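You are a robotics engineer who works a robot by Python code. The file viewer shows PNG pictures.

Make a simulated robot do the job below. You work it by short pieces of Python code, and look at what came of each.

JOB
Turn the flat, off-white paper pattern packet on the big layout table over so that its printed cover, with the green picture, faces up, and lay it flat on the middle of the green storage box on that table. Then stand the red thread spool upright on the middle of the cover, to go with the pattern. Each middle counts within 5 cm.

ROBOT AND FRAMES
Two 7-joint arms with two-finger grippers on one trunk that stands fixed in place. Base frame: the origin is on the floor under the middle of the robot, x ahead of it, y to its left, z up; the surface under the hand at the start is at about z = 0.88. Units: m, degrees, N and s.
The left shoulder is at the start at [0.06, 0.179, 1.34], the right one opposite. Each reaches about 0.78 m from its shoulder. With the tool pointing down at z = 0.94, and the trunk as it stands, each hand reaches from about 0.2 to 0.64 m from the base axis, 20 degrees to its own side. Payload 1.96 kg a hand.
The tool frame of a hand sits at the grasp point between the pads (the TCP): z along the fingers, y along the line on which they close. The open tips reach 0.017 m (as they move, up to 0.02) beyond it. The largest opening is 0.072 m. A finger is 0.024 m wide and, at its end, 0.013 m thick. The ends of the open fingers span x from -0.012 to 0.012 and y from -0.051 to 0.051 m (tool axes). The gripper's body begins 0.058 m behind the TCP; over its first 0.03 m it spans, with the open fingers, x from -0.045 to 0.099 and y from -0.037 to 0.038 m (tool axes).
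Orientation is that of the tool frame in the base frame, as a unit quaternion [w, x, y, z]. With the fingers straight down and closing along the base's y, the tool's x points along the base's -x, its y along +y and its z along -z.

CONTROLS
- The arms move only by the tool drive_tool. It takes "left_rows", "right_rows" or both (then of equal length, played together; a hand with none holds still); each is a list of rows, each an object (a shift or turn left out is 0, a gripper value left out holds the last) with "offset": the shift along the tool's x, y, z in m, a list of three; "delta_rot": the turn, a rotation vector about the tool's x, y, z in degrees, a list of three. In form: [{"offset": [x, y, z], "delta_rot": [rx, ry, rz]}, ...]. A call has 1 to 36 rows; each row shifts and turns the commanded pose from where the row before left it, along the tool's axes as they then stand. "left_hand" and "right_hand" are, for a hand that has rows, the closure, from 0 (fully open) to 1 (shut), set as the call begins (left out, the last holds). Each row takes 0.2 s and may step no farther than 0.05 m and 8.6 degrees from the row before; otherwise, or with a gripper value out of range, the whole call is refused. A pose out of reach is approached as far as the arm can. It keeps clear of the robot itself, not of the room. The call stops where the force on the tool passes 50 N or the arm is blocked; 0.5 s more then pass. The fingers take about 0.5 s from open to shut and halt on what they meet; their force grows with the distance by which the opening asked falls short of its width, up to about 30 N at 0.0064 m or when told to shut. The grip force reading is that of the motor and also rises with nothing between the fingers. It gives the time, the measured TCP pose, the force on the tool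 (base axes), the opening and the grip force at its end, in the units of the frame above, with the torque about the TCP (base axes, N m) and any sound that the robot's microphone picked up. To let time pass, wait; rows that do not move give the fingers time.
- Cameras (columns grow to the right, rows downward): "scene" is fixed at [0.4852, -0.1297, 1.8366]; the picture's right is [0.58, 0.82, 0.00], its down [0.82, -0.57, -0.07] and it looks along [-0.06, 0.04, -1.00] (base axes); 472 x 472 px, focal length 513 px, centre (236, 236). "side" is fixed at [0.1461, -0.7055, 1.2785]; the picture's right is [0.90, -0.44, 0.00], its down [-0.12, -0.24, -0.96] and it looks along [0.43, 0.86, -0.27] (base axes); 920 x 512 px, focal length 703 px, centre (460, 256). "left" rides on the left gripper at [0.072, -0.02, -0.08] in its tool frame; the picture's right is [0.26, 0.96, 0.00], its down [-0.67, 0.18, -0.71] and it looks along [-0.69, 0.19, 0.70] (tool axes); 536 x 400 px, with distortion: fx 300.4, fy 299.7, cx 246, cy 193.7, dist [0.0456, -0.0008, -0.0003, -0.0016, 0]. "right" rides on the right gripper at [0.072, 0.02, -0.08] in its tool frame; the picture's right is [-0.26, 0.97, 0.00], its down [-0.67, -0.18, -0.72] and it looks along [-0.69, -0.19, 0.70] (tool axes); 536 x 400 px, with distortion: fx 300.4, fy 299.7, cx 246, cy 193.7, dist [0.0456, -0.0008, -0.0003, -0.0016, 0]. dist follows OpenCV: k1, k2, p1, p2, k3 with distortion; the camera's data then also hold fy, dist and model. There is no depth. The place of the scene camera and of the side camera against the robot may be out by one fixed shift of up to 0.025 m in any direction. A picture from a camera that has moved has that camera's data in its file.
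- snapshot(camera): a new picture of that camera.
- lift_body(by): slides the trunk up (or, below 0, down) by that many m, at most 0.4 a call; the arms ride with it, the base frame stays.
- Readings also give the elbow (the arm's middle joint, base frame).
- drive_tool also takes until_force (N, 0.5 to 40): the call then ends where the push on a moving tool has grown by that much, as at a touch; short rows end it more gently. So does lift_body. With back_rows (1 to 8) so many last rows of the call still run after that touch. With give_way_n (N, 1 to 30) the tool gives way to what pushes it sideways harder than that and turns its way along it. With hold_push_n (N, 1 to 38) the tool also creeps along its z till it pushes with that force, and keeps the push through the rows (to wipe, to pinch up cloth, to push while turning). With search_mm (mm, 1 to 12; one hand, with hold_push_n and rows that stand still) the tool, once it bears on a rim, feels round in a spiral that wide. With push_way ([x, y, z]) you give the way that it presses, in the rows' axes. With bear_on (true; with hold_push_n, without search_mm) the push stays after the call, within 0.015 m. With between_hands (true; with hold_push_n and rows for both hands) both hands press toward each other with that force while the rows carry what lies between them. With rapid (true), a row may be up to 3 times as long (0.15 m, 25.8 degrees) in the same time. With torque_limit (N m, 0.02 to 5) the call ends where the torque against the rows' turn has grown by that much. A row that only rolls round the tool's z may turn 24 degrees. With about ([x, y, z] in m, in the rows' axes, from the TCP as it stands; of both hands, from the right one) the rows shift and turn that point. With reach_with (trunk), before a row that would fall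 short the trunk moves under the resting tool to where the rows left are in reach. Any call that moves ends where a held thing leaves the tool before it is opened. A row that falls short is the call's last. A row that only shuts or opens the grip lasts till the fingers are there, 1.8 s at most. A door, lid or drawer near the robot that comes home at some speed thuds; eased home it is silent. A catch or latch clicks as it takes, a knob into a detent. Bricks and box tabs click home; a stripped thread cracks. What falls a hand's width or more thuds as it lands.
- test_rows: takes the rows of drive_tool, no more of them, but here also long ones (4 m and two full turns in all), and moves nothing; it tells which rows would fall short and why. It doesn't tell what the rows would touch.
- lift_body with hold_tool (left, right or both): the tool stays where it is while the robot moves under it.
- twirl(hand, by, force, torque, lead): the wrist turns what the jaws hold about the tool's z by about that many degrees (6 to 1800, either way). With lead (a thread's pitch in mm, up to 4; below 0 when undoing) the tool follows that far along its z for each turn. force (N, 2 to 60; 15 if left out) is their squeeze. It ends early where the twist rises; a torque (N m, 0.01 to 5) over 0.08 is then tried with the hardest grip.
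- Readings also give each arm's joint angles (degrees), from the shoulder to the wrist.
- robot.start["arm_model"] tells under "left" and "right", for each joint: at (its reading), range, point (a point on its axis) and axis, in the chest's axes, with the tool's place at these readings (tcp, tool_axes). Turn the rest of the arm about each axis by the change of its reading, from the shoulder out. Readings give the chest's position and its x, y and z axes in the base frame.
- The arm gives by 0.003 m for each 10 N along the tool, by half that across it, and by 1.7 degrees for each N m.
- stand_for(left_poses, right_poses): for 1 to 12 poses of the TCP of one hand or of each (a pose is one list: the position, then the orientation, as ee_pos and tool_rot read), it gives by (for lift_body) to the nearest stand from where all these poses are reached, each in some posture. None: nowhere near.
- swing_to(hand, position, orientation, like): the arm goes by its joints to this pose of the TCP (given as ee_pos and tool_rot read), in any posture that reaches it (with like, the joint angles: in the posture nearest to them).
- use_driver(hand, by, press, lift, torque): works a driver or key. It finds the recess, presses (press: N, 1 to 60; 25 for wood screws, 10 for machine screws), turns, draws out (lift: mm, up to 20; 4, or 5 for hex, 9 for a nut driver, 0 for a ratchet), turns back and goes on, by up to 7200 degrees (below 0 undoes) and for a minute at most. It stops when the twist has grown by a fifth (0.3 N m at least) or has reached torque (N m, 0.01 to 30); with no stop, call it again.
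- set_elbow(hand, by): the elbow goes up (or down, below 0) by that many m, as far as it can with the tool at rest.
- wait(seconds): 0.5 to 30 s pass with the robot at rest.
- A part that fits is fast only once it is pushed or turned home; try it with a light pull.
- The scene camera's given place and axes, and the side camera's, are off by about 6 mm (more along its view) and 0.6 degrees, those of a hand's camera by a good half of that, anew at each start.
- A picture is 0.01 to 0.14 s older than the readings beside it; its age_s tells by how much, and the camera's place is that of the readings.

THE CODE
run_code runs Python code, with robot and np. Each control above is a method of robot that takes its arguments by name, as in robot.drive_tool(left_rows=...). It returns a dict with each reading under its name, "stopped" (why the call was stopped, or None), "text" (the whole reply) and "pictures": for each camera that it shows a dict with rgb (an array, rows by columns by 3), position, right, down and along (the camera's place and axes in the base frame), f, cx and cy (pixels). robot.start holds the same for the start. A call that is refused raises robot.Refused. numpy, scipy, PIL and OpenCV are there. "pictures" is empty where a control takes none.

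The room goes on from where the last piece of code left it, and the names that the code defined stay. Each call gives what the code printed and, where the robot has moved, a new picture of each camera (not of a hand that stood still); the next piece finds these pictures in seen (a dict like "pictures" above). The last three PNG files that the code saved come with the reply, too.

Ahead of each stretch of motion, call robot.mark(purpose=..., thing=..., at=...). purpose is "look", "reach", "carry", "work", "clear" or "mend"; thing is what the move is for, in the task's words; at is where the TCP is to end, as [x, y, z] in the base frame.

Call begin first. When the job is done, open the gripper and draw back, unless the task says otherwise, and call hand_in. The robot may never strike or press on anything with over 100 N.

Request:
begin()

```text
The code runs in /workdir/runs/start0.
time: 0.0
left_ee_pos: [0.3348, 0.0652, 1.2714]
left_tool_rot: [0.001, 0.001, 1.0, 0.0]
left_contact_force: [-0.5, -0.2, -0.9]
left_wrist_torque: [0.03, -0.04, 0.0]
left_finger_gap: 0.0721
left_grip_force: 0.1
left_joint angles: [-20.1, -3.5, 2.1, 128.4, 0.2, 55.0, 22.2]
left_elbow: [0.0751, 0.173, 1.6087]
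right_ee_pos: [0.4146, -0.2261, 1.259]
right_tool_rot: [-0.001, 0.0, 1.0, 0.0]
right_contact_force: [0.9, 0.4, 0.6]
right_wrist_torque: [0.03, -0.03, -0.01]
right_finger_gap: 0.072
right_grip_force: 0.2
right_joint angles: [12.8, 9.8, 5.5, 115.3, -1.2, 54.9, -6.7]
right_elbow: [0.1399, -0.1922, 1.6004]
trunk travel left (down, up): [-0.885, 0.105]
chest position: [0.0016, -0.0005, 1.3384]
chest axes: [[1.0, 0.0004, -0.0012], [-0.0004, 1.0, 0.0004], [0.0012, -0.0004, 1.0]]
at 0 s; pictures: scene, right, left, side
```

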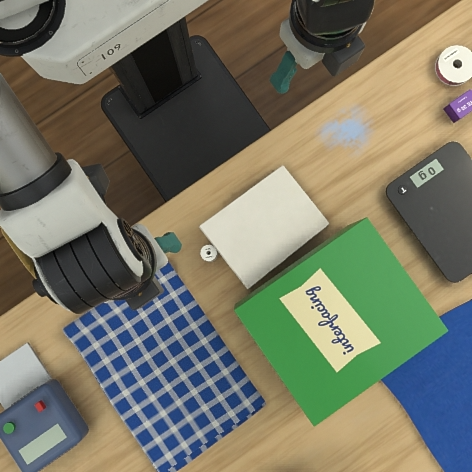

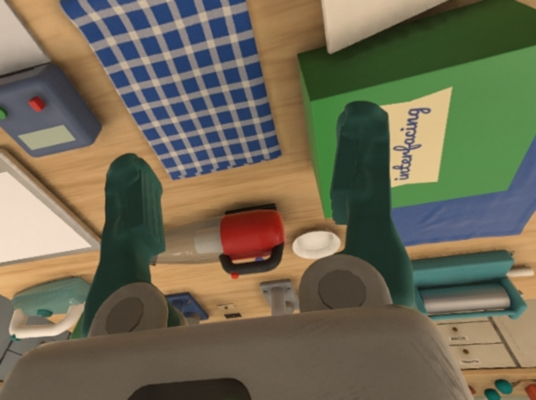

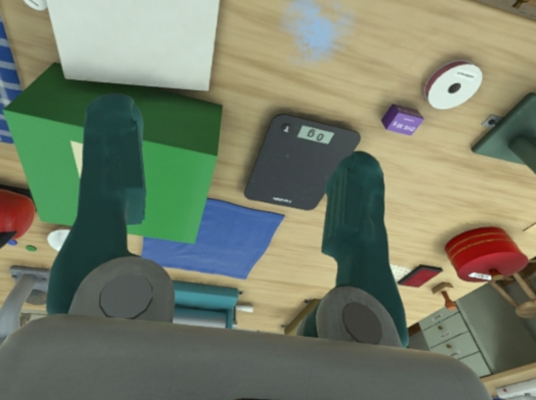

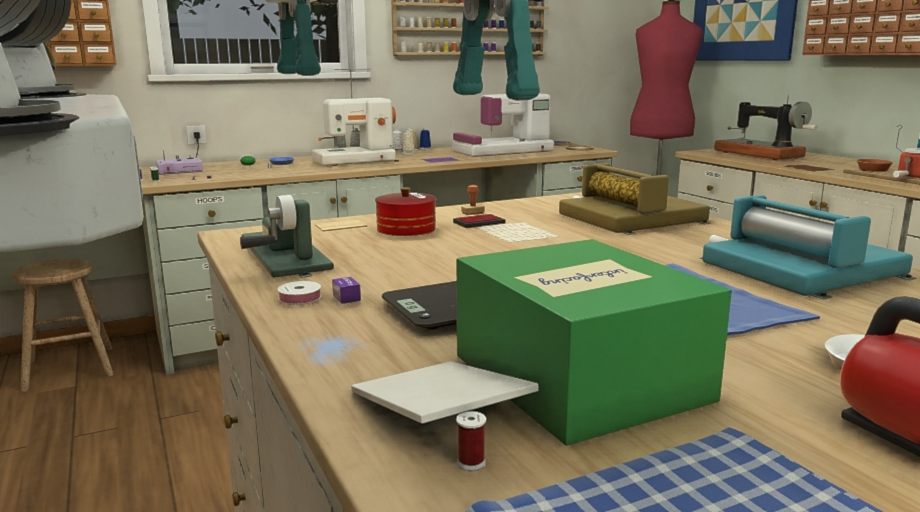

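```python
from PIL import Image
import cv2, json
S=robot.start
print(S.keys())
for k,p in S['pictures'].items():
    print(k,{a:(b if a!='rgb' else b.shape) for a,b in p.items()})
print(json.dumps(S['arm_model'],default=str))
def crop(p,box,sc,name):
    im=Image.fromarray(p['rgb']).crop(box)
    im=im.resize((im.width*sc,im.height*sc),Image.BICUBIC); im.save(name)
P=S['pictures']
crop(P['side'],(330,330,580,490),5,'a.png')
crop(P['scene'],(180,150,350,310),6,'b.png')
crop(P['left'],(0,0,268,200),4,'c.png')
```

```text
dict_keys(['stopped', 'text', 'time', 'left_ee_pos', 'left_tool_rot', 'left_contact_force', 'left_wrist_torque', 'left_finger_gap', 'left_grip_force', 'left_joint angles', 'left_elbow', 'right_ee_pos', 'right_tool_rot', 'right_contact_force', 'right_wrist_torque', 'right_finger_gap', 'right_grip_force', 'right_joint angles', 'right_elbow', 'trunk travel left (down, up)', 'chest position', 'chest axes', 'pictures', 'arm_model'])
scene {'position': array([ 0.4852, -0.1297,  1.8366]), 'right': array([0.5757, 0.8176, 0.    ]), 'down': array([ 0.8154, -0.5742, -0.0734]), 'along': array([-0.06  ,  0.0423, -0.9973]), 'f': 512.6, 'cx': 236.0, 'cy': 236.0, 'age_s': 0.098, 'rgb': (472, 472, 3)}
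right {'position': array([ 0.3421, -0.2061,  1.339 ]), 'right': array([ 2.627e-01,  9.649e-01, -7.000e-04]), 'down': array([ 0.6757, -0.1834,  0.714 ]), 'along': array([ 0.6888, -0.188 , -0.7001]), 'f': 300.4, 'cx': 246.0, 'cy': 193.7, 'fy': 299.7, 'dist': array([ 0.0456, -0.0008, -0.0003, -0.0016,  0.    ]), 'model': 'radial', 'age_s': 0.116, 'rgb': (400, 536, 3)}
left {'position': array([0.2614, 0.047 , 1.353 ]), 'right': array([-2.618e-01,  9.651e-01, -3.000e-04]), 'down': array([0.6737, 0.1829, 0.716 ]), 'along': array([ 0.6911,  0.1873, -0.6981]), 'f': 300.4, 'cx': 246.0, 'cy': 193.7, 'fy': 299.7, 'dist': array([ 0.0456, -0.0008, -0.0003, -0.0016,  0.    ]), 'model': 'radial', 'age_s': 0.111, 'rgb': (400, 536, 3)}
side {'position': array([ 0.1461, -0.7055,  1.2785]), 'right': array([ 0.8956, -0.4449,  0.    ]), 'down': array([-0.1208, -0.2432, -0.9624]), 'along': array([ 0.4282,  0.8619, -0.2715]), 'f': 703.4, 'cx': 460.0, 'cy': 256.0, 'age_s': 0.117, 'rgb': (512, 920, 3)}
{"left": {"at": [-20.11, -3.52, 2.11, 128.37, 0.15, 55.01, 22.15], "range": [[-129.0, 129.0], [-18.0, 155.0], [-147.0, 147.0], [2.0, 147.0], [-164.0, 164.0], [-115.0, 55.0], [-172.0, 172.0]], "point": [[0.0585, 0.179, -0.0996], [0.0584, 0.179, 0.0004], [0.0537, 0.1808, 0.0812], [0.0745, 0.1718, 0.272], [0.1689, 0.1333, 0.2432], [0.3309, 0.0674, 0.1218], [0.3311, 0.0673, 0.0518]], "axis": [[-0.0012, 0.0004, 1.0], [0.3438, 0.939, 0.0001], [0.0589, -0.0215, -0.998], [0.3782, 0.9257, 0.0024], [-0.7608, 0.3093, 0.5705], [0.3768, 0.9263, 0.0002], [-0.0035, 0.0012, 1.0]], "slides": [false, false, false, false, false, false, false], "tcp": [0.3315, 0.0672, -0.0662], "tool_axes": [[-1.0, -0.0004, -0.0035], [-0.0004, 1.0, -0.0012], [0.0035, -0.0012, -1.0]]}, "right": {"at": [12.78, 9.81, 5.48, 115.3, -1.19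, 54.94, -6.7], "range": [[-129.0, 129.0], [-18.0, 155.0], [-147.0, 147.0], [2.0, 147.0], [-164.0, 164.0], [-115.0, 55.0], [-172.0, 172.0]], "point": [[0.0585, -0.1781, -0.0995], [0.0584, -0.1781, 0.0005], [0.0718, -0.1811, 0.0803], [0.1367, -0.1924, 0.2607], [0.2379, -0.2051, 0.2316], [0.4111, -0.2255, 0.1095], [0.4111, -0.2256, 0.0395]], "axis": [[0.0012, -0.0004, -1.0], [0.2213, 0.9752, -0.0001], [0.165, -0.0373, 0.9856], [0.1284, 0.9916, 0.0161], [0.8136, -0.0961, -0.5734], [0.1166, 0.9932, -0.0009], [0.0011, -0.0011, -1.0]], "slides": [false, false, false, false, false, false, false], "tcp": [0.4113, -0.2257, -0.0785], "tool_axes": [[-1.0, -0.0001, -0.0011], [-0.0001, 1.0, -0.0011], [0.0011, -0.0011, -1.0]]}}
at 0 s; pictures: a.png, b.png, c.png
```

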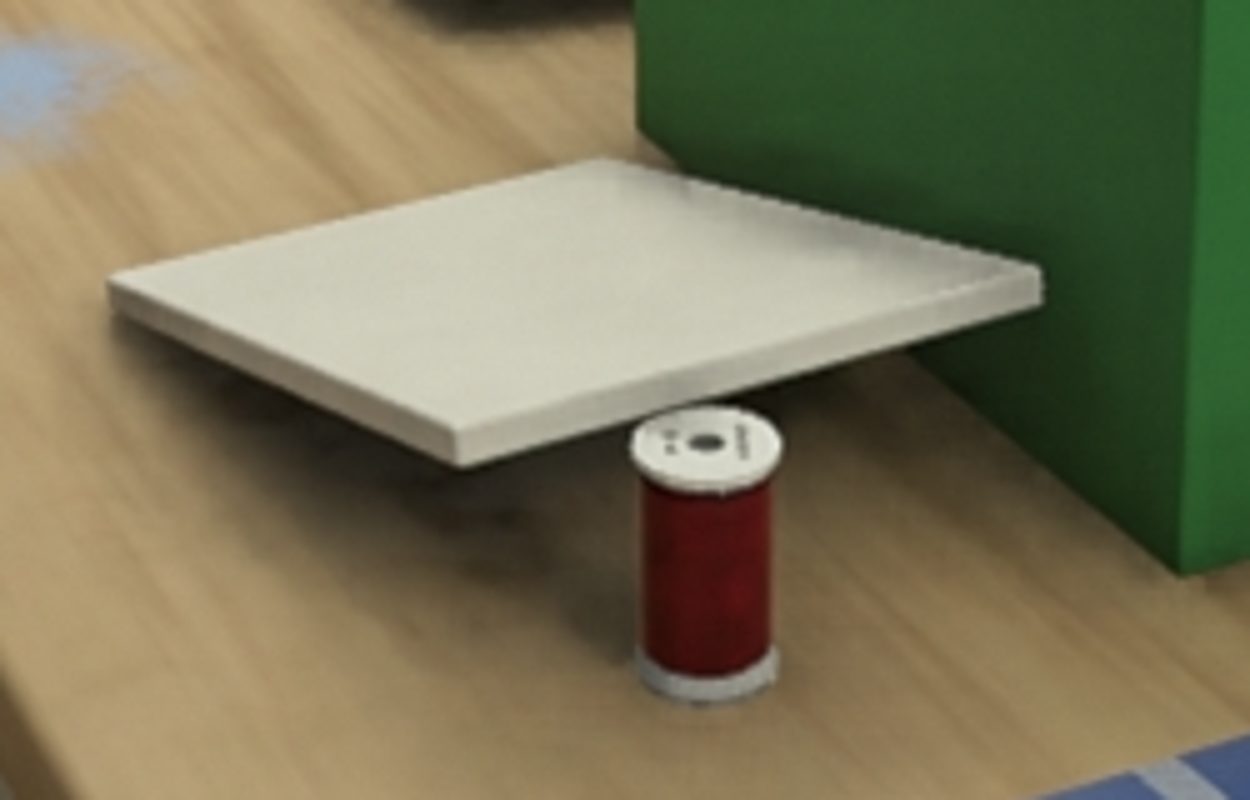

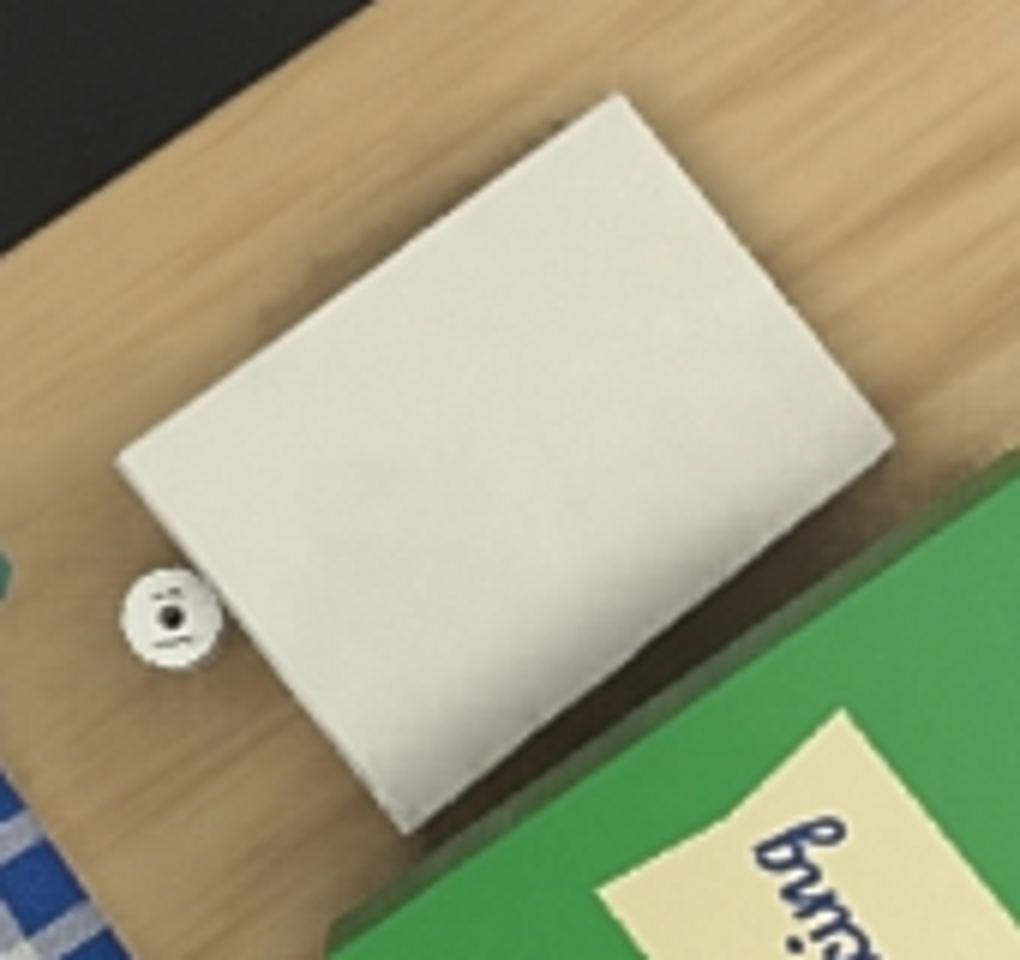

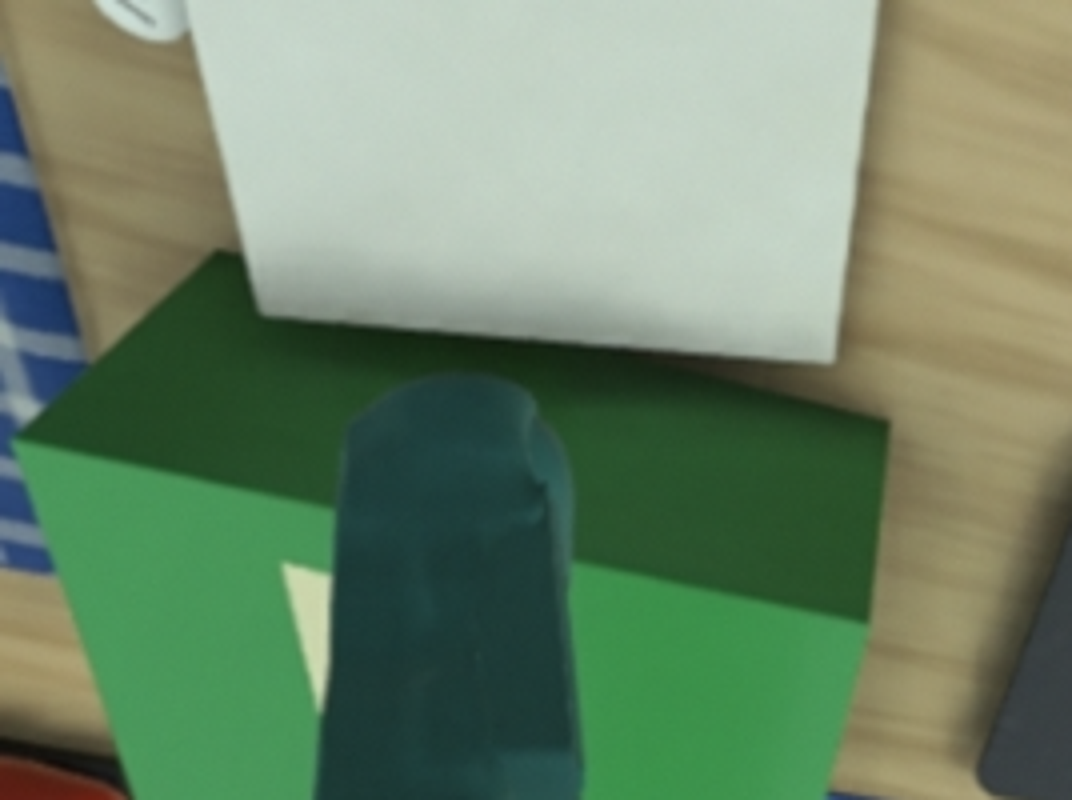

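```python
crop(P['side'],(440,220,750,460),4,'a.png')
crop(P['scene'],(220,200,460,440),4,'b.png')
crop(P['right'],(268,0,536,260),4,'c.png')
```

```text
at 0 s; pictures: a.png, b.png, c.png
```

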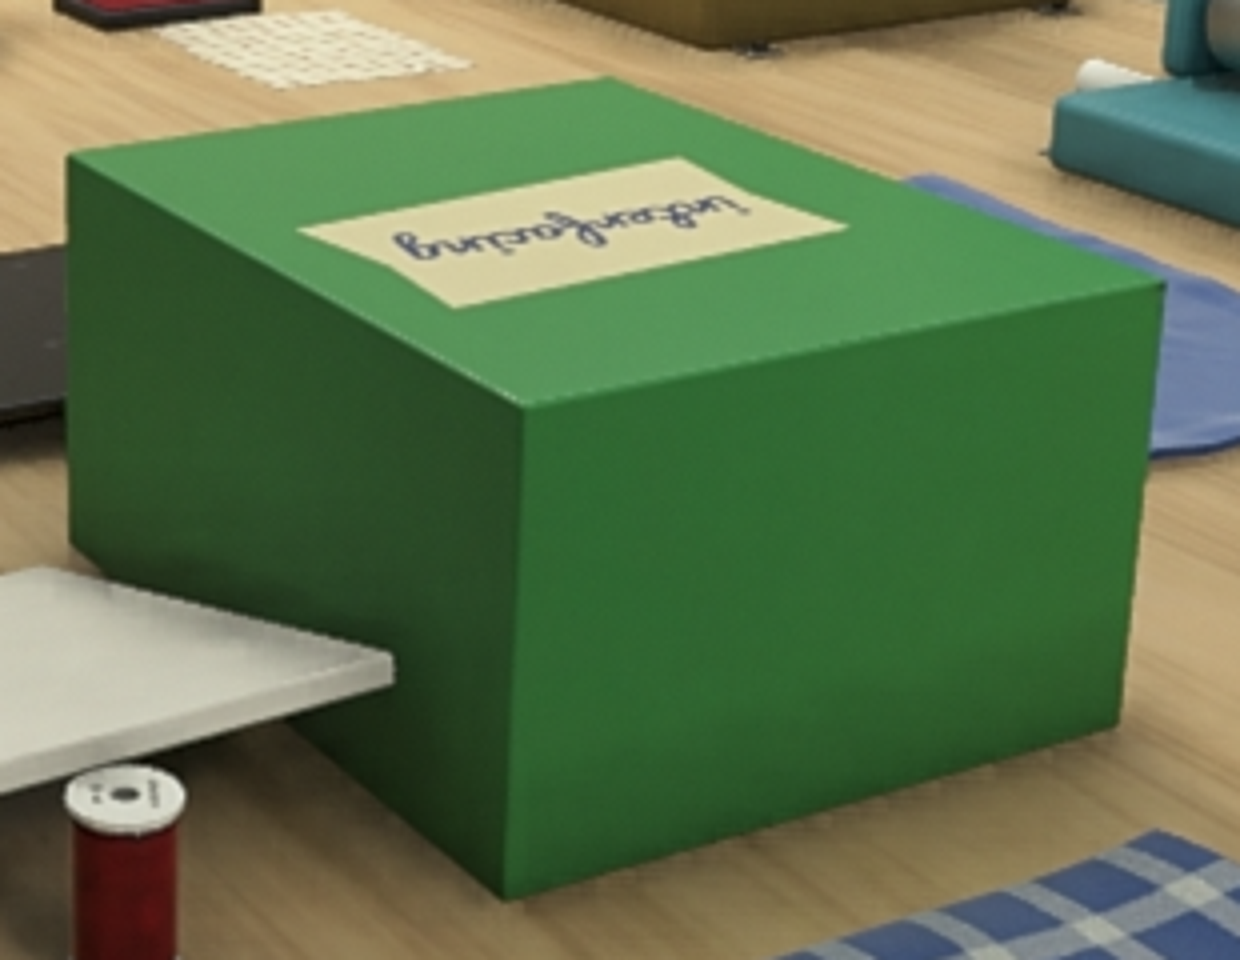

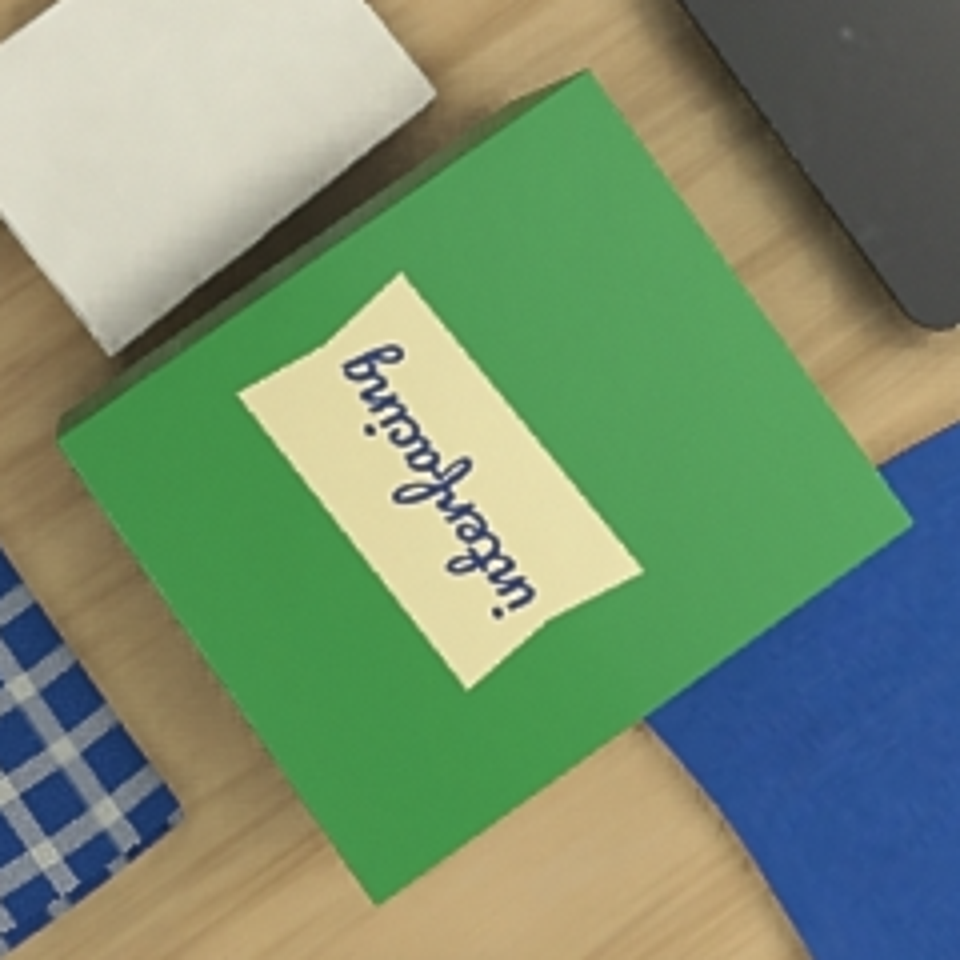

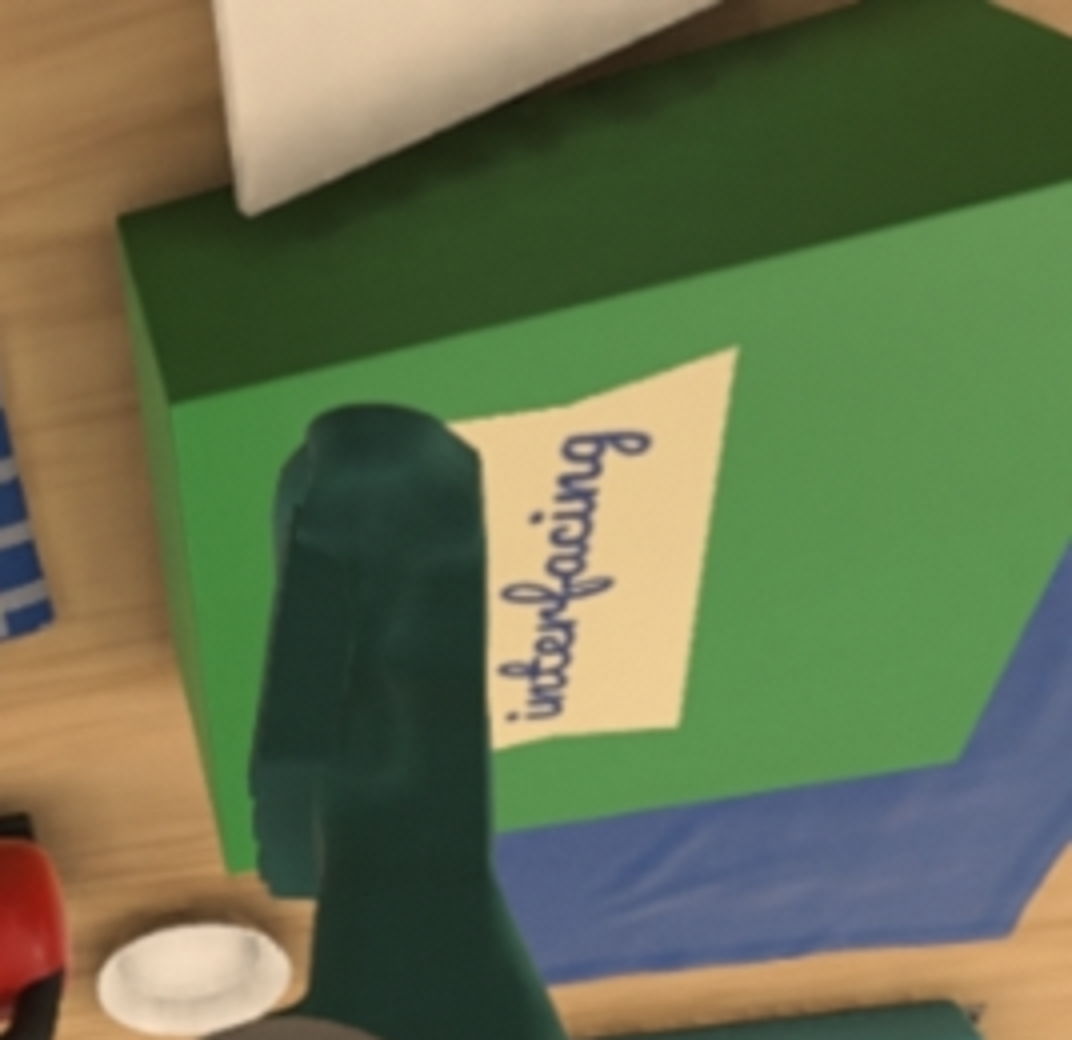

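```python
from scipy.spatial.transform import Rotation as Rot
from scipy.optimize import least_squares
def camR(p): return np.array([p['right'],p['down'],p['along']]).T
def proj(p,X,dp=np.zeros(3),dr=np.zeros(3)):
    R=Rot.from_rotvec(dr).as_matrix()@camR(p)
    c=(np.atleast_2d(X)-(p['position']+dp))@R
    x=c[:,0]/c[:,2]; y=c[:,1]/c[:,2]
    if 'dist' in p:
        k1,k2,p1,p2,k3=p['dist']; r2=x*x+y*y; k=1+k1*r2+k2*r2*r2
        x,y=x*k+2*p1*x*y+p2*(r2+2*x*x), y*k+p1*(r2+2*y*y)+2*p2*x*y
    return np.stack([p['f']*x+p['cx'],p.get('fy',p['f'])*y+p['cy']],1)
def cc(o,s,d): return {k:(o[0]+v[0]/s,o[1]+v[1]/s) for k,v in d.items()}
obs={'side':{**cc((440,220),4,dict(E=(524,408),F=(67,156),G=(609,77),H=(1166,284),Eb=(508,900),Fb=(70,541),L1=(455,308),L2=(296,229),L3=(682,157),L4=(850,227))),
             **cc((330,330),5,dict(A=(456,428),B=(108,278),C=(600,158),D=(1041,267),S=(706,443))),'Rb':(299,287.5)},
 'scene':{**cc((220,200),4,dict(E=(57,440),F=(590,70),G=(913,521),H=(377,905),L1=(237,394),L2=(402,271),L3=(644,571),L4=(467,690))),
          **cc((180,150),6,dict(A=(116,460),B=(619,92),C=(895,438),D=(408,834),S=(172,617))),'Rb':(457,63.5)},
 'right':cc((268,0),4,dict(E=(172,404),Eb=(118,217),G=(958,762),H=(228,873),L2=(739,346),L3=(679,726),D=(250,215))),
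 'left':{**cc((0,0),4,dict(E=(14,439),F=(868,624),Eb=(218,250),Fb=(889,422),D=(262,316),C=(835,361),L1=(283,562))),'G':(195,243),'Rb':(454.5,88)}}
names=sorted({k for o in obs.values() for k in o}); cams=list(obs)
def res(v):
    X=dict(zip(names,v[:3*len(names)].reshape(-1,3))); c=v[3*len(names):-3].reshape(-1,6); sh=v[-3:]
    r=[sh/0.013]
    for i,k in enumerate(cams):
        fixed=k in('side','scene')
        for n,uv in obs[k].items():
            r.append((proj(P[k],X[n],c[i,:3]+(sh if fixed else 0),c[i,3:])[0]-uv)/0.5)
        r.append(c[i,:3]/(0.005 if fixed else 0.0025)); r.append(c[i,3:]/np.radians(0.45 if fixed else 0.25))
    zs=np.array([X[n][2] for n in ['E','F','G','H','L1','L2','L3','L4']]); r.append((zs-zs.mean())/0.0005)
    r.append((X['E']-X['Eb'])[:2]/0.0005); r.append((X['F']-X['Fb'])[:2]/0.0005); r.append([(X['Eb'][2]-X['Fb'][2])/0.0005])
    return np.concatenate(r)
v0=np.concatenate([np.tile([0.5,0,0.95],len(names)),np.zeros(27)])
so=least_squares(res,v0)
X=dict(zip(names,so.x[:3*len(names)].reshape(-1,3)))
np.set_printoptions(precision=4,suppress=True,linewidth=150)
for n in names: print(n,X[n])
cc_=so.x[3*len(names):-3].reshape(-1,6); sh=so.x[-3:]
print(cams,cc_,sh,so.cost)
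COR={k:(cc_[i,:3]+(sh if k in('side','scene') else 0),cc_[i,3:]) for i,k in enumerate(cams)}
def ray(p,uv,cor=None):
    if 'dist' in p:
        K=np.array([[p['f'],0,p['cx']],[0,p['fy'],p['cy']],[0,0,1]])
        x,y=cv2.undistortPoints(np.array([[uv]],float),K,np.array(p['dist']))[0,0]
    else: x,y=(uv[0]-p['cx'])/p['f'],(uv[1]-p['cy'])/p['f']
    dp,dr=cor if cor else (np.zeros(3),np.zeros(3))
    d=Rot.from_rotvec(dr).as_matrix()@camR(p)@np.array([x,y,1])
    return p['position']+dp,d/np.linalg.norm(d)
def onz(p,uv,z,cor=None):
    o,d=ray(p,uv,cor); return o+d*(z-o[2])/d[2]
for a,b in ['AB','BC','CD','DA','EF','FG']: print(a,b,np.linalg.norm(X[a]-X[b]),np.degrees(np.arctan2(*(X[b]-X[a])[1::-1])))
```

```text
A [ 0.377  -0.15    0.9417]
B [0.3671 0.0426 0.8914]
C [0.5035 0.0501 0.8919]
D [ 0.5148 -0.1425  0.9417]
E [ 0.5267 -0.1801  1.022 ]
Eb [ 0.527  -0.1801  0.8852]
F [0.5279 0.0775 1.0219]
Fb [0.5279 0.0774 0.8852]
G [0.7447 0.0772 1.0221]
H [ 0.7433 -0.1808  1.0217]
L1 [ 0.5524 -0.1114  1.0225]
L2 [ 0.5505 -0.0304  1.0225]
L3 [ 0.7    -0.0206  1.0224]
L4 [ 0.697  -0.104   1.0225]
Rb [0.3977 0.4185 0.9019]
S [ 0.4241 -0.1633  0.9332]
['side', 'scene', 'right', 'left'] [[-0.0015  0.002  -0.0014  0.003   0.0047 -0.0014]
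 [ 0.0007 -0.0037  0.0009 -0.0002 -0.0011  0.0024]
 [-0.0011 -0.0002  0.0015 -0.0017  0.0013  0.0031]
 [ 0.0013  0.0006 -0.0014  0.0001 -0.0015 -0.001 ]] [-0.0055 -0.0113 -0.0034] 10.737384165011148
A B 0.19928180345709665 92.91972073327011
B C 0.1365671512285166 3.1338803508823925
C D 0.19926565810076363 -86.637811467353
D A 0.13805601635195264 -176.90080351931428
E F 0.2575445468239432 89.72433166363851
F G 0.21680505063261182 -0.067410575906836
at 0 s; pictures: none, as the robot has not moved
```

```python
def avg(cam,n=8):
    ps=[robot.snapshot(camera=cam)['pictures'][cam] for _ in range(n)]
    p=dict(ps[-1]); p['rgb']=np.mean([q['rgb'].astype(float) for q in ps],0).round().astype(np.uint8); return p
sd=avg('side'); sc=avg('scene')
def crop2(p,box,s,name,g=1.0):
    a=(255*(p['rgb']/255.)**g).astype(np.uint8)
    im=Image.fromarray(a).crop(box); im.resize((im.width*s,im.height*s),Image.LANCZOS).save(name)
crop2(sd,(430,390,510,480),12,'a.png',0.7)
crop2(sc,(190,232,232,274),22,'b.png')
crop2(sd,(340,350,560,480),6,'c.png',0.45)
```

```text
at 0 s; pictures: a.png, b.png, c.png
```

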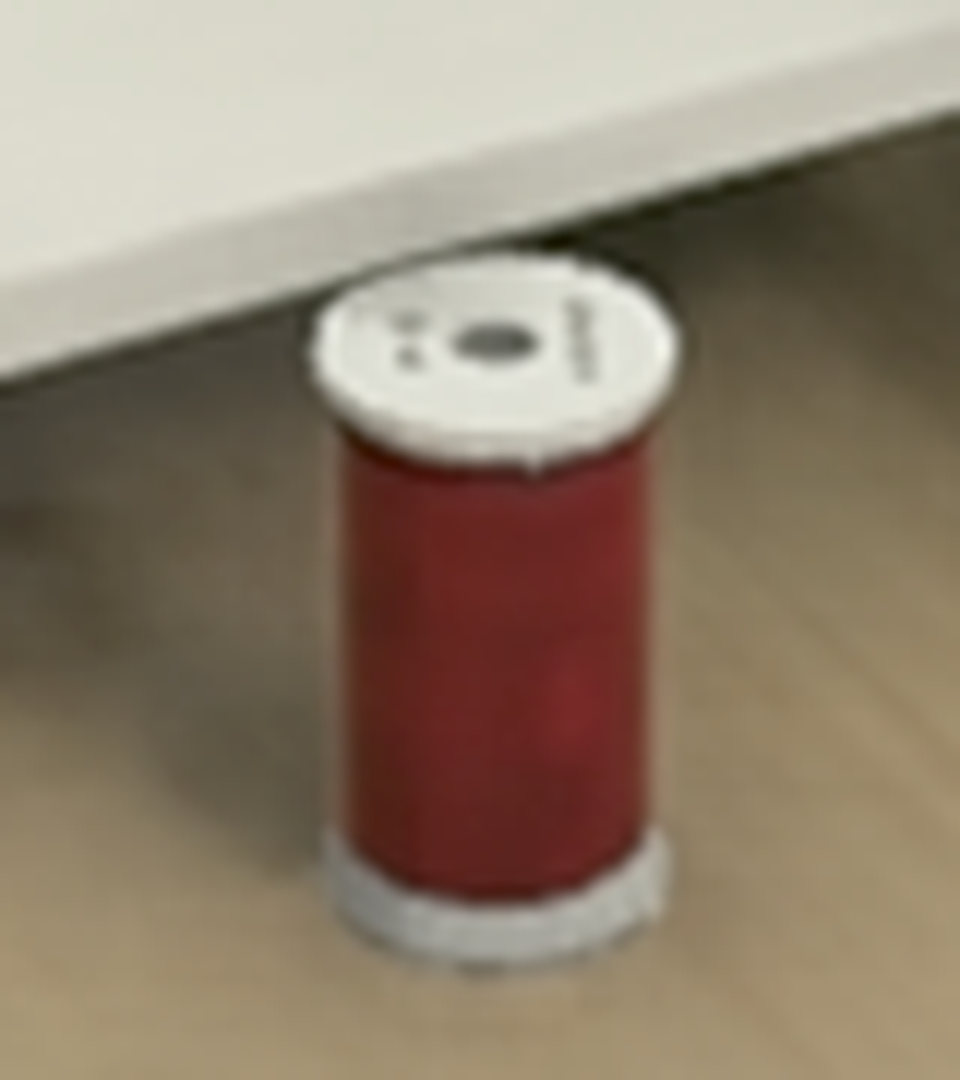

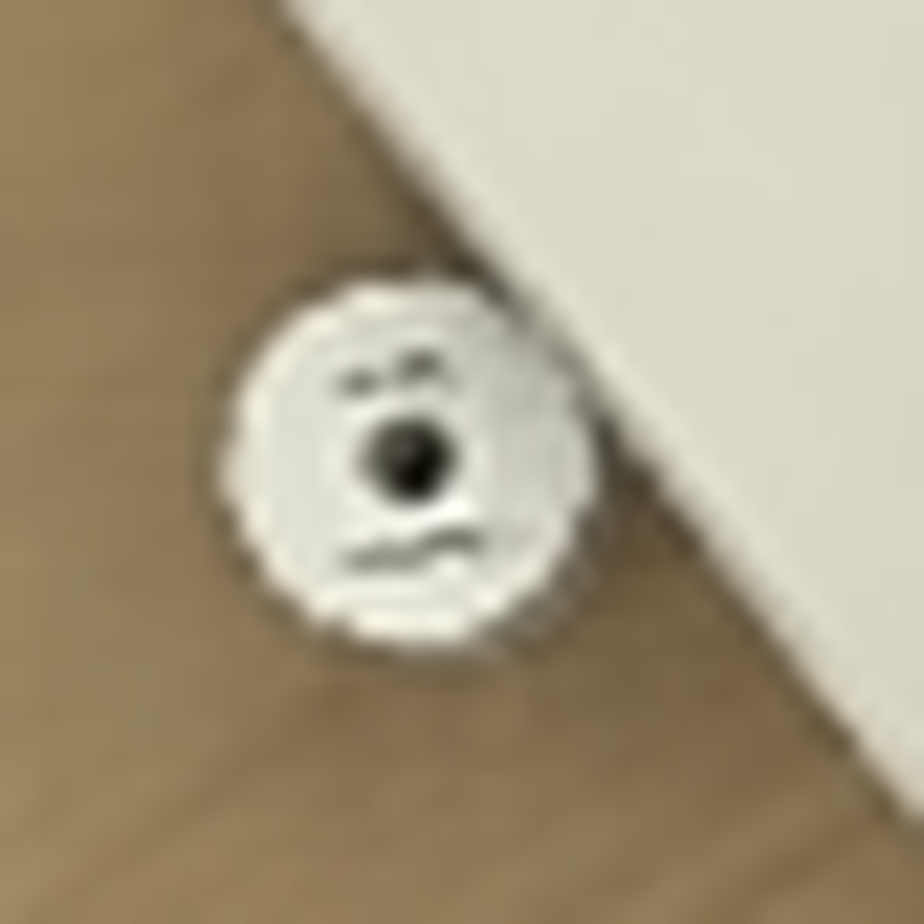

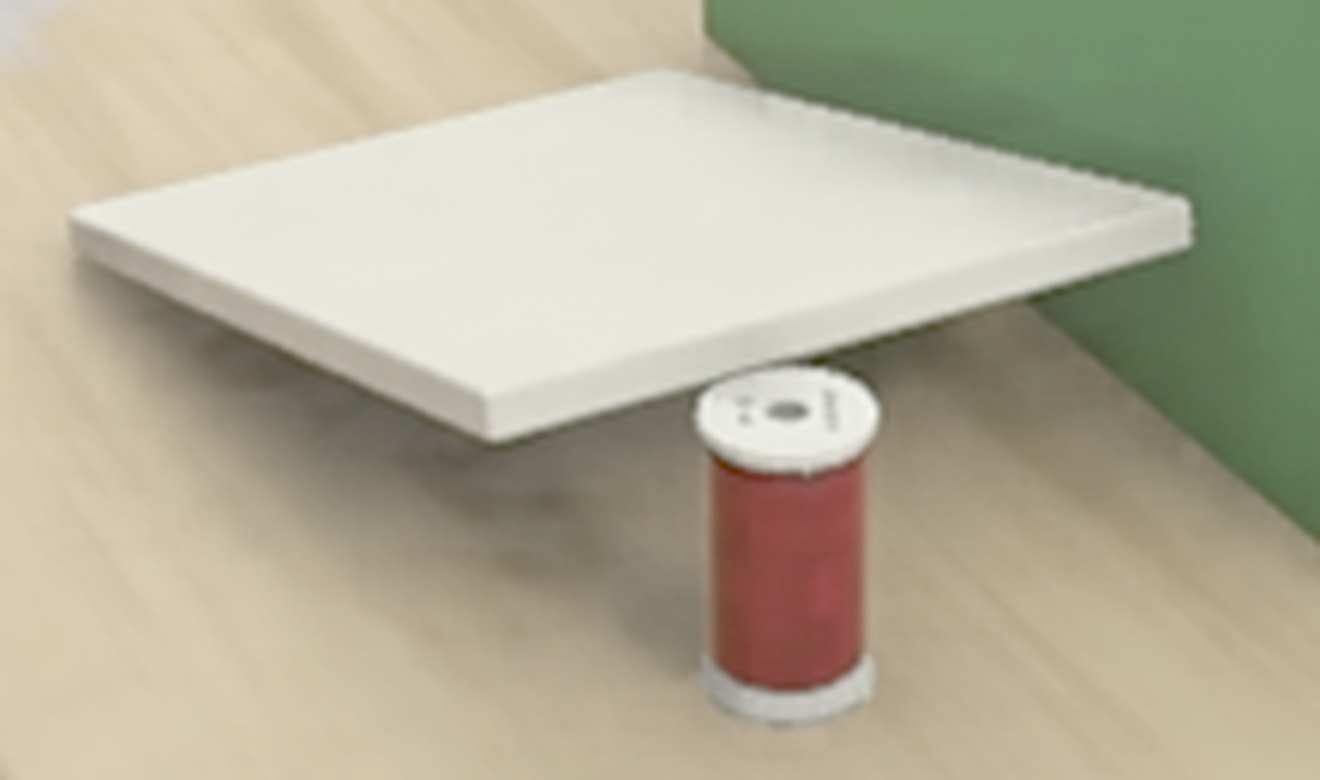

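```python
from scipy.spatial.transform import Slerp
def q2R(q): return Rot.from_quat([q[1],q[2],q[3],q[0]])
def R2q(R): q=R.as_quat(); return [float(q[3]),float(q[0]),float(q[1]),float(q[2])]
def unit(v): v=np.array(v,float); return v/np.linalg.norm(v)
def Rzy(z,y):
    z=unit(z); y=unit(y-np.dot(y,z)*z); return Rot.from_matrix(np.array([np.cross(y,z),y,z]).T)
def pose(r,h='right'): return np.array(r[h+'_ee_pos']),q2R(r[h+'_tool_rot'])
def torows(p0,R0,poses):
    rows=[]
    for p,R in poses:
        rows.append({'offset':[float(a) for a in R0.inv().apply(p-p0)],'delta_rot':[float(a) for a in (R0.inv()*R).as_rotvec(degrees=True)]}); p0,R0=p,R
    return rows
def rowmax(rows): return len(rows),max(np.linalg.norm(r['offset']) for r in rows),max(np.linalg.norm(r['delta_rot']) for r in rows)
AM=S['arm_model']
def fk(q,h='right',chest=np.array(S['chest position'])):
    m=AM[h]; T=np.eye(4); pts=[]
    for i in range(7):
        a=np.array(m['axis'][i]); pt=np.array(m['point'][i]); pts.append(T[:3,:3]@pt+T[:3,3]+chest)
        Ri=Rot.from_rotvec(unit(a)*np.radians(q[i]-m['at'][i])).as_matrix(); Ti=np.eye(4); Ti[:3,:3]=Ri; Ti[:3,3]=pt-Ri@pt; T=T@Ti
    return T[:3,:3]@np.array(m['tcp'])+T[:3,3]+chest, Rot.from_matrix(T[:3,:3]@np.array(m['tool_axes']).T), pts
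def ik(p,R,q0,h='right',chest=np.array(S['chest position'])):
    rg=np.array(AM[h]['range']); q0=np.clip(q0,rg[:,0]+.01,rg[:,1]-.01)
    def f(q):
        a,b,_=fk(q,h,chest); return np.concatenate([(a-p)*1000,(b*R.inv()).as_rotvec(degrees=True)*3,(q-q0)*0.02])
    s=least_squares(f,q0,bounds=(rg[:,0],rg[:,1])); return s.x,np.linalg.norm(s.fun[:6])
dl=unit((X['B']-X['A'])+(X['C']-X['D'])); ds=unit((X['D']-X['A'])+(X['C']-X['B'])); nn=unit(np.cross(ds,dl))
print(dl,ds,nn)
# thickness
for n,uv in (('A',(340+493/6,350+443/6)),('D',(340+1193/6,350+244/6))):
    ts=np.linspace(0,0.015,151); e=[np.linalg.norm(proj(P['side'],X[n]-t*nn,*COR['side'])[0]-uv) for t in ts]; print(n,ts[np.argmin(e)],min(e))
print('table edge',onz(P['scene'],(167,203),0.885,COR['scene']),onz(P['scene'],(272,130),0.885,COR['scene']))
print('spool dia',np.linalg.norm(onz(P['scene'],(190+222/22,253),0.9332,COR['scene'])-onz(P['scene'],(190+597/22,253),0.9332,COR['scene'])))
YAW=8
zg=Rot.from_rotvec(-np.radians(YAW)*nn).apply(dl); Rg=Rzy(zg,nn)
pg=X['A']+0.093*ds+0.007*dl+(-0.004+0.003)*nn
ppre=pg-0.065*zg
print(pg,ppre,Rg.as_matrix())
p0,R0=pose(S)
def ease(t): return t*t*(3-2*t)
N=16
sl=Slerp([0,1],Rot.concatenate([R0,Rg]))
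def bez(ps,t):
    ps=[np.array(p) for p in ps]
    while len(ps)>1: ps=[(1-t)*a+t*b for a,b in zip(ps,ps[1:])]
    return ps[0]
def e2(t): return 0.5*t+0.5*ease(t)
path1=[(bez([p0,p0+[0.02,-0.01,-0.12],ppre-0.04*zg+[0,0,0.03],ppre],e2(i/N)),sl(min(1,e2(i/N)*1.03))) for i in range(1,N+1)]
rows1=torows(p0,R0,path1); print(rowmax(rows1))
q=np.array(S['right_joint angles'])
for p,R in path1+[(pg,Rg)]:
    q,e=ik(p,R,q); print(p,q.round(0),round(e,2))
qg=q
print(robot.test_rows(right_rows=torows(p0,R0,path1+[(pg,Rg)]))['text'])
```

```text
[-0.053   0.9665 -0.2512] [0.9985 0.0544 0.0018] [-0.0154  0.2508  0.9679]
A 0.0081 0.33371586987302776
D 0.007699999999999999 0.334316333782073
table edge [ 0.2999 -0.1747  0.885 ] [0.2992 0.0658 0.885 ]
spool dia 0.02996213716287632
[ 0.4695 -0.1384  0.9391] [ 0.4638 -0.2011  0.9553] [[-0.9961 -0.0154  0.0864]
 [ 0.0798  0.2508  0.9647]
 [-0.0365  0.9679 -0.2486]]
(16, np.float64(0.027761284951579656), np.float64(6.069511703923869))
[ 0.4168 -0.2272  1.2456] [ 14.  12.   6. 115.   2.  53. -10.] 0.0
[ 0.4197 -0.2285  1.2283] [ 17.  15.   6. 115.   6.  51. -15.] 0.0
[ 0.4233 -0.2298  1.2076] [ 20.  19.   7. 115.  11.  49. -20.] 0.0
[ 0.4273 -0.2311  1.184 ] [ 24.  24.   9. 113.  16.  47. -27.] 0.0
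[ 0.4317 -0.2321  1.1583] [ 28.  30.  11. 112.  21.  46. -33.] 0.0
[ 0.4363 -0.2327  1.1313] [ 32.  37.  13. 109.  25.  46. -39.] 0.0
[ 0.4409 -0.2327  1.1039] [ 36.  45.  15. 105.  28.  47. -45.] 0.0
[ 0.4454 -0.2318  1.0771] [ 39.  53.  17. 100.  30.  49. -49.] 0.0
[ 0.4496 -0.2301  1.0518] [ 41.  61.  18.  94.  31.  51. -53.] 0.0
[ 0.4534 -0.2275  1.0287] [ 43.  69.  20.  88.  31.  55. -55.] 0.0
[ 0.4566 -0.224   1.0084] [ 57.  84.  39.  81.   7.  55. -42.] 0.22
[ 0.4592 -0.2197  0.9914] [ 61.  93.  44.  78.   0.  55. -40.] 8.37
[ 0.4612 -0.2149  0.9778] [ 62.  97.  46.  76.   0.  55. -42.] 16.54
[ 0.4625 -0.21    0.9675] [ 63. 101.  47.  74.   0.  55. -43.] 23.88
[ 0.4634 -0.2052  0.9601] [ 64. 104.  48.  73.   0.  55. -44.] 30.02
[ 0.4638 -0.2011  0.9553] [ 64. 105.  48.  72.   0.  55. -44.] 30.59
[ 0.4695 -0.1384  0.9391] [ 56. 112.  50.  67.   0.  55. -45.] 16.76
right hand would fall short: row 12, 13, 14, 15, 16, 17 (row 12: joint 6 at its end (1 is at the shoulder); short by 0.017 m and 5.0 degrees; another posture of the arm reaches the last pose; with reach_with the robot looks for a place from which the rows are in reach)
at 0 s; pictures: scene, side
```

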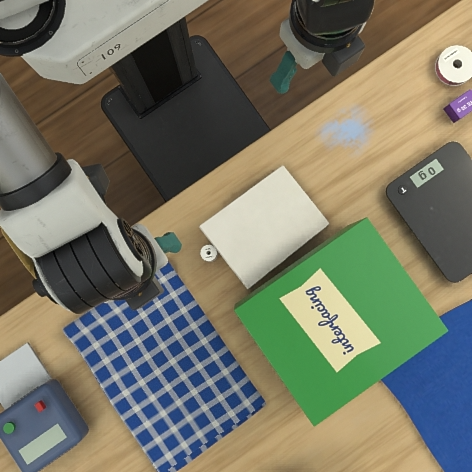

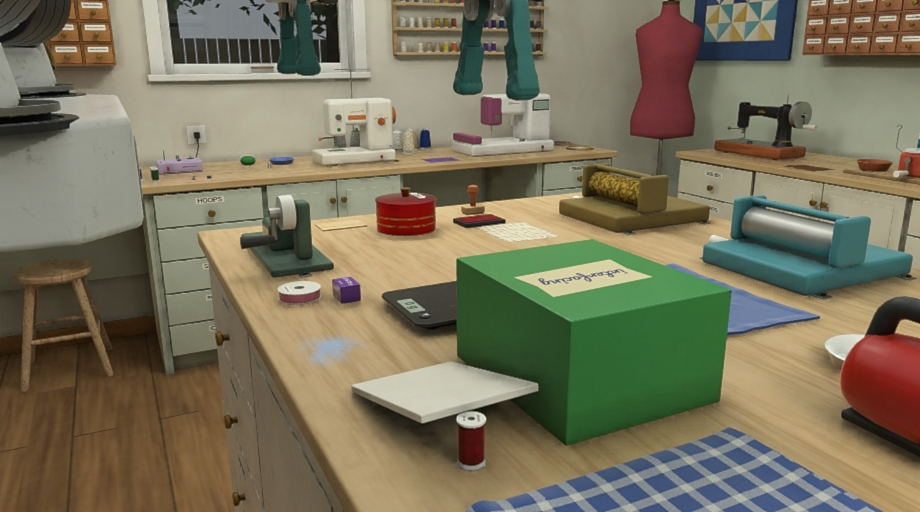

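```python
rng=np.random.default_rng(0)
# faster FK
def mkfk(h):
    m=AM[h]; ax=[unit(a) for a in m['axis']]; pt=[np.array(a) for a in m['point']]; at=np.array(m['at']); tcp=np.array(m['tcp']); TA=np.array(m['tool_axes']).T
    Ks=[np.array([[0,-a[2],a[1]],[a[2],0,-a[0]],[-a[1],a[0],0]]) for a in ax]; K2=[k@k for k in Ks]
    def f(q,chest):
        R=np.eye(3); t=chest.copy(); A=[];Pp=[]
        th=np.radians(q-at)
        for i in range(7):
            A.append(R@ax[i]); Pp.append(R@pt[i]+t)
            Ri=np.eye(3)+np.sin(th[i])*Ks[i]+(1-np.cos(th[i]))*K2[i]
            t=t+R@(pt[i]-Ri@pt[i]); R=R@Ri
        p=R@tcp+t; A=np.array(A);Pp=np.array(Pp)
        return p,R@TA,np.vstack([np.cross(A,p-Pp).T,A.T]),Pp
    return f
FK={h:mkfk(h) for h in('left','right')}
CH=np.array(S['chest position'])
def ik(p,R,q0,h='right',chest=CH,it=60):
    rg=np.array(AM[h]['range']); q=np.clip(np.array(q0,float),rg[:,0],rg[:,1]); Rm=R.as_matrix(); W=np.array([1,1,1,.2,.2,.2])
    for k in range(it):
        a,b,J,_=FK[h](q,chest); e=np.concatenate([p-a,cv2.Rodrigues(Rm@b.T)[0].ravel()])*W
        if np.linalg.norm(e)<1e-4: break
        J=J*W[:,None]
        for _ in range(3):
            dq=J.T@np.linalg.solve(J@J.T+1e-4*np.eye(6),e)
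            bad=((q>=rg[:,1])&(dq>0))|((q<=rg[:,0])&(dq<0))
            if not bad.any(): break
            J[:,bad]=0
        dq=np.degrees(dq); dq*=min(1,15/max(1e-9,abs(dq).max())); q=np.clip(q+dq,rg[:,0],rg[:,1])
    return q,np.linalg.norm(e)*1000
def sols(p,R,h='right',chest=CH,n=40):
    rg=np.array(AM[h]['range']); out=[]
    for i in range(n):
        q,e=ik(p,R,rng.uniform(rg[:,0],rg[:,1]),h,chest)
        if e<0.5 and all(abs(q-o).max()>15 for o in out): out.append(q)
    return sorted(out,key=lambda q:q[2])
for dz in (0,-0.1):
    print('grasp',dz)
    for q in sols(pg,Rg,chest=CH+[0,0,dz],n=80): print(q.round(0),FK['right'](q,CH+[0,0,dz])[3][3])
    Rp=Rzy([np.cos(np.radians(YAW)),np.sin(np.radians(YAW)),0],np.array([0,0,-1.])); pp=np.array([0.505,-0.075,1.027])
    print('place',dz)
    for q in sols(pp,Rp,chest=CH+[0,0,dz],n=80): print(q.round(0),FK['right'](q,CH+[0,0,dz])[3][3])
```

```text
grasp 0
[ -11.  155. -130.   56.   48. -110.  155.] [ 0.1968 -0.1795  1.1037]
[ -19.  148. -109.   56.   32. -114.  149.] [ 0.214  -0.1604  1.1153]
[  2. 104. -27.  56. -77. -98. 110.] [ 0.3135 -0.2034  1.2432]
[ 11. 101. -14.  56. -93. -90. 109.] [ 0.3126 -0.2348  1.2548]
[  20.  100.    1.   56. -110.  -82.  111.] [ 0.3041 -0.268   1.2586]
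[  29.  101.   15.   56. -127.  -75.  115.] [ 0.2895 -0.2978  1.2543]
[  39.  105.   30.   56. -147.  -69.  122.] [ 0.2677 -0.3243  1.2405]
[  46.  110.   41.   56. -164.  -66.  128.] [ 0.2481 -0.3384  1.2244]
[ 56. 121.  63.  56. 164. -66. 142.] [ 0.2106 -0.3453  1.1854]
[ 60. 130.  76.  56. 145. -70. 150.] [ 0.1911 -0.3363  1.1601]
[ 60. 146. 105.  56. 113. -81. 159.] [ 0.1687 -0.2976  1.1197]
place 0
[-103.  133.  -51.  105.   76.  -37.  -27.] [0.0451 0.0065 1.14  ]
[-88. 118. -48. 105.  66. -52. -35.] [0.0936 0.0468 1.1902]
[ -86.  116.  -47.  105. -115.   55.  144.] [0.1031 0.0508 1.199 ]
[-129.  151.  -46.  105.   90.  -16.  -22.] [ 0.0112 -0.0777  1.0909]
[-129.  151.  -46.  105.  -89.   16.  158.] [ 0.0112 -0.0781  1.0908]
[-70. 102. -38. 105.  53. -70. -47.] [0.1704 0.056  1.2563]
[-48.  89. -24. 105.  36. -86. -63.] [0.2506 0.0138 1.3124]
[-18.  82.  -1. 105.  10. -96. -88.] [ 0.3191 -0.0953  1.3421]
[  -1.   84.   12.  105.   -5.  -97. -103.] [ 0.3318 -0.1654  1.3353]
[  17.   90.   26.  105.  -23.  -93. -119.] [ 0.322  -0.2448  1.3075]
[ 104.  155.   42.  105.  -82.  -28. -171.] [ 0.0604 -0.2724  1.0835]
[104. 155.  42. 105.  98.  28.   9.] [ 0.0609 -0.273   1.0837]
[  48.  112.   45.  105.  -50.  -73. -146.] [ 0.2394 -0.3414  1.215 ]
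[  83.  144.   50.  105.  -74.  -41. -166.] [ 0.103  -0.3161  1.1081]
[ 67. 130.  51. 105. 116.  55.  22.] [ 0.1594 -0.3446  1.1476]
grasp -0.1
[ -12.   89.  -41.   81.  -68. -111.  110.] [ 0.3288 -0.1434  1.2154]
[  4.  80. -20.  81. -91. -95. 106.] [ 0.33   -0.2088  1.2538]
[  25.   78.    6.   81. -114.  -78.  110.] [ 0.3079 -0.2881  1.2637]
[  42.   83.   27.   81. -138.  -66.  120.] [ 0.2734 -0.3473  1.2433]
[  52.   89.   41.   81. -156.  -60.  130.] [ 0.2451 -0.3766  1.2157]
[ 66. 108.  63.  81. 164. -58. 154.] [ 0.1897 -0.3967  1.1406]
[ 72. 122.  77.  81. 140. -65. 167.] [ 0.1613 -0.3809  1.0877]
place -0.1
[-102.  122.  -58.  122. -130.   40.  172.] [0.0426 0.0409 1.079 ]
[-113.  136.  -58.  122. -133.   30. -172.] [ 0.0189 -0.0051  1.0333]
[-114.  137.  -58.  122.   46.  -29.   10.] [ 0.0173 -0.0099  1.0296]
[-89. 104. -54. 122.  48. -55. -25.] [0.0915 0.0775 1.1522]
[ -89.  104.  -54.  122. -132.   55.  155.] [0.0926 0.0778 1.1535]
[-128.  149.  -52.  122. -147.   20. -146.] [ 0.0073 -0.0658  0.9969]
[-129.  150.  -52.  122.   32.  -20.   36.] [ 0.007  -0.0693  0.9954]
[-62.  75. -37. 122.  34. -78. -54.] [0.2057 0.0474 1.2808]
[-42.  65. -22. 122.  23. -87. -70.] [ 0.2595 -0.0143  1.3241]
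[-14.  61.   2. 122.   7. -93. -91.] [ 0.3038 -0.1147  1.3415]
[  21.   70.   31.  122.  -15.  -91. -121.] [ 0.3134 -0.2551  1.302 ]
[  40.   86.   46.  122.  -29.  -83. -141.] [ 0.2823 -0.3354  1.2347]
[106. 155.  46. 122. -47. -31. 152.] [ 0.0589 -0.2742  0.9842]
[105. 155.  46. 122. 133.  31. -28.] [ 0.0594 -0.2748  0.9844]
[ 86. 142.  56. 122. -50. -42. 169.] [ 0.1002 -0.3278  1.015 ]
[  67.  119.   58.  122.  -46.  -60. -171.] [ 0.1762 -0.3749  1.0906]
[ 71. 125.  58. 122. 132.  55.   4.] [ 0.1557 -0.3675  1.0681]
at 0 s; pictures: none, as the robot has not moved
```

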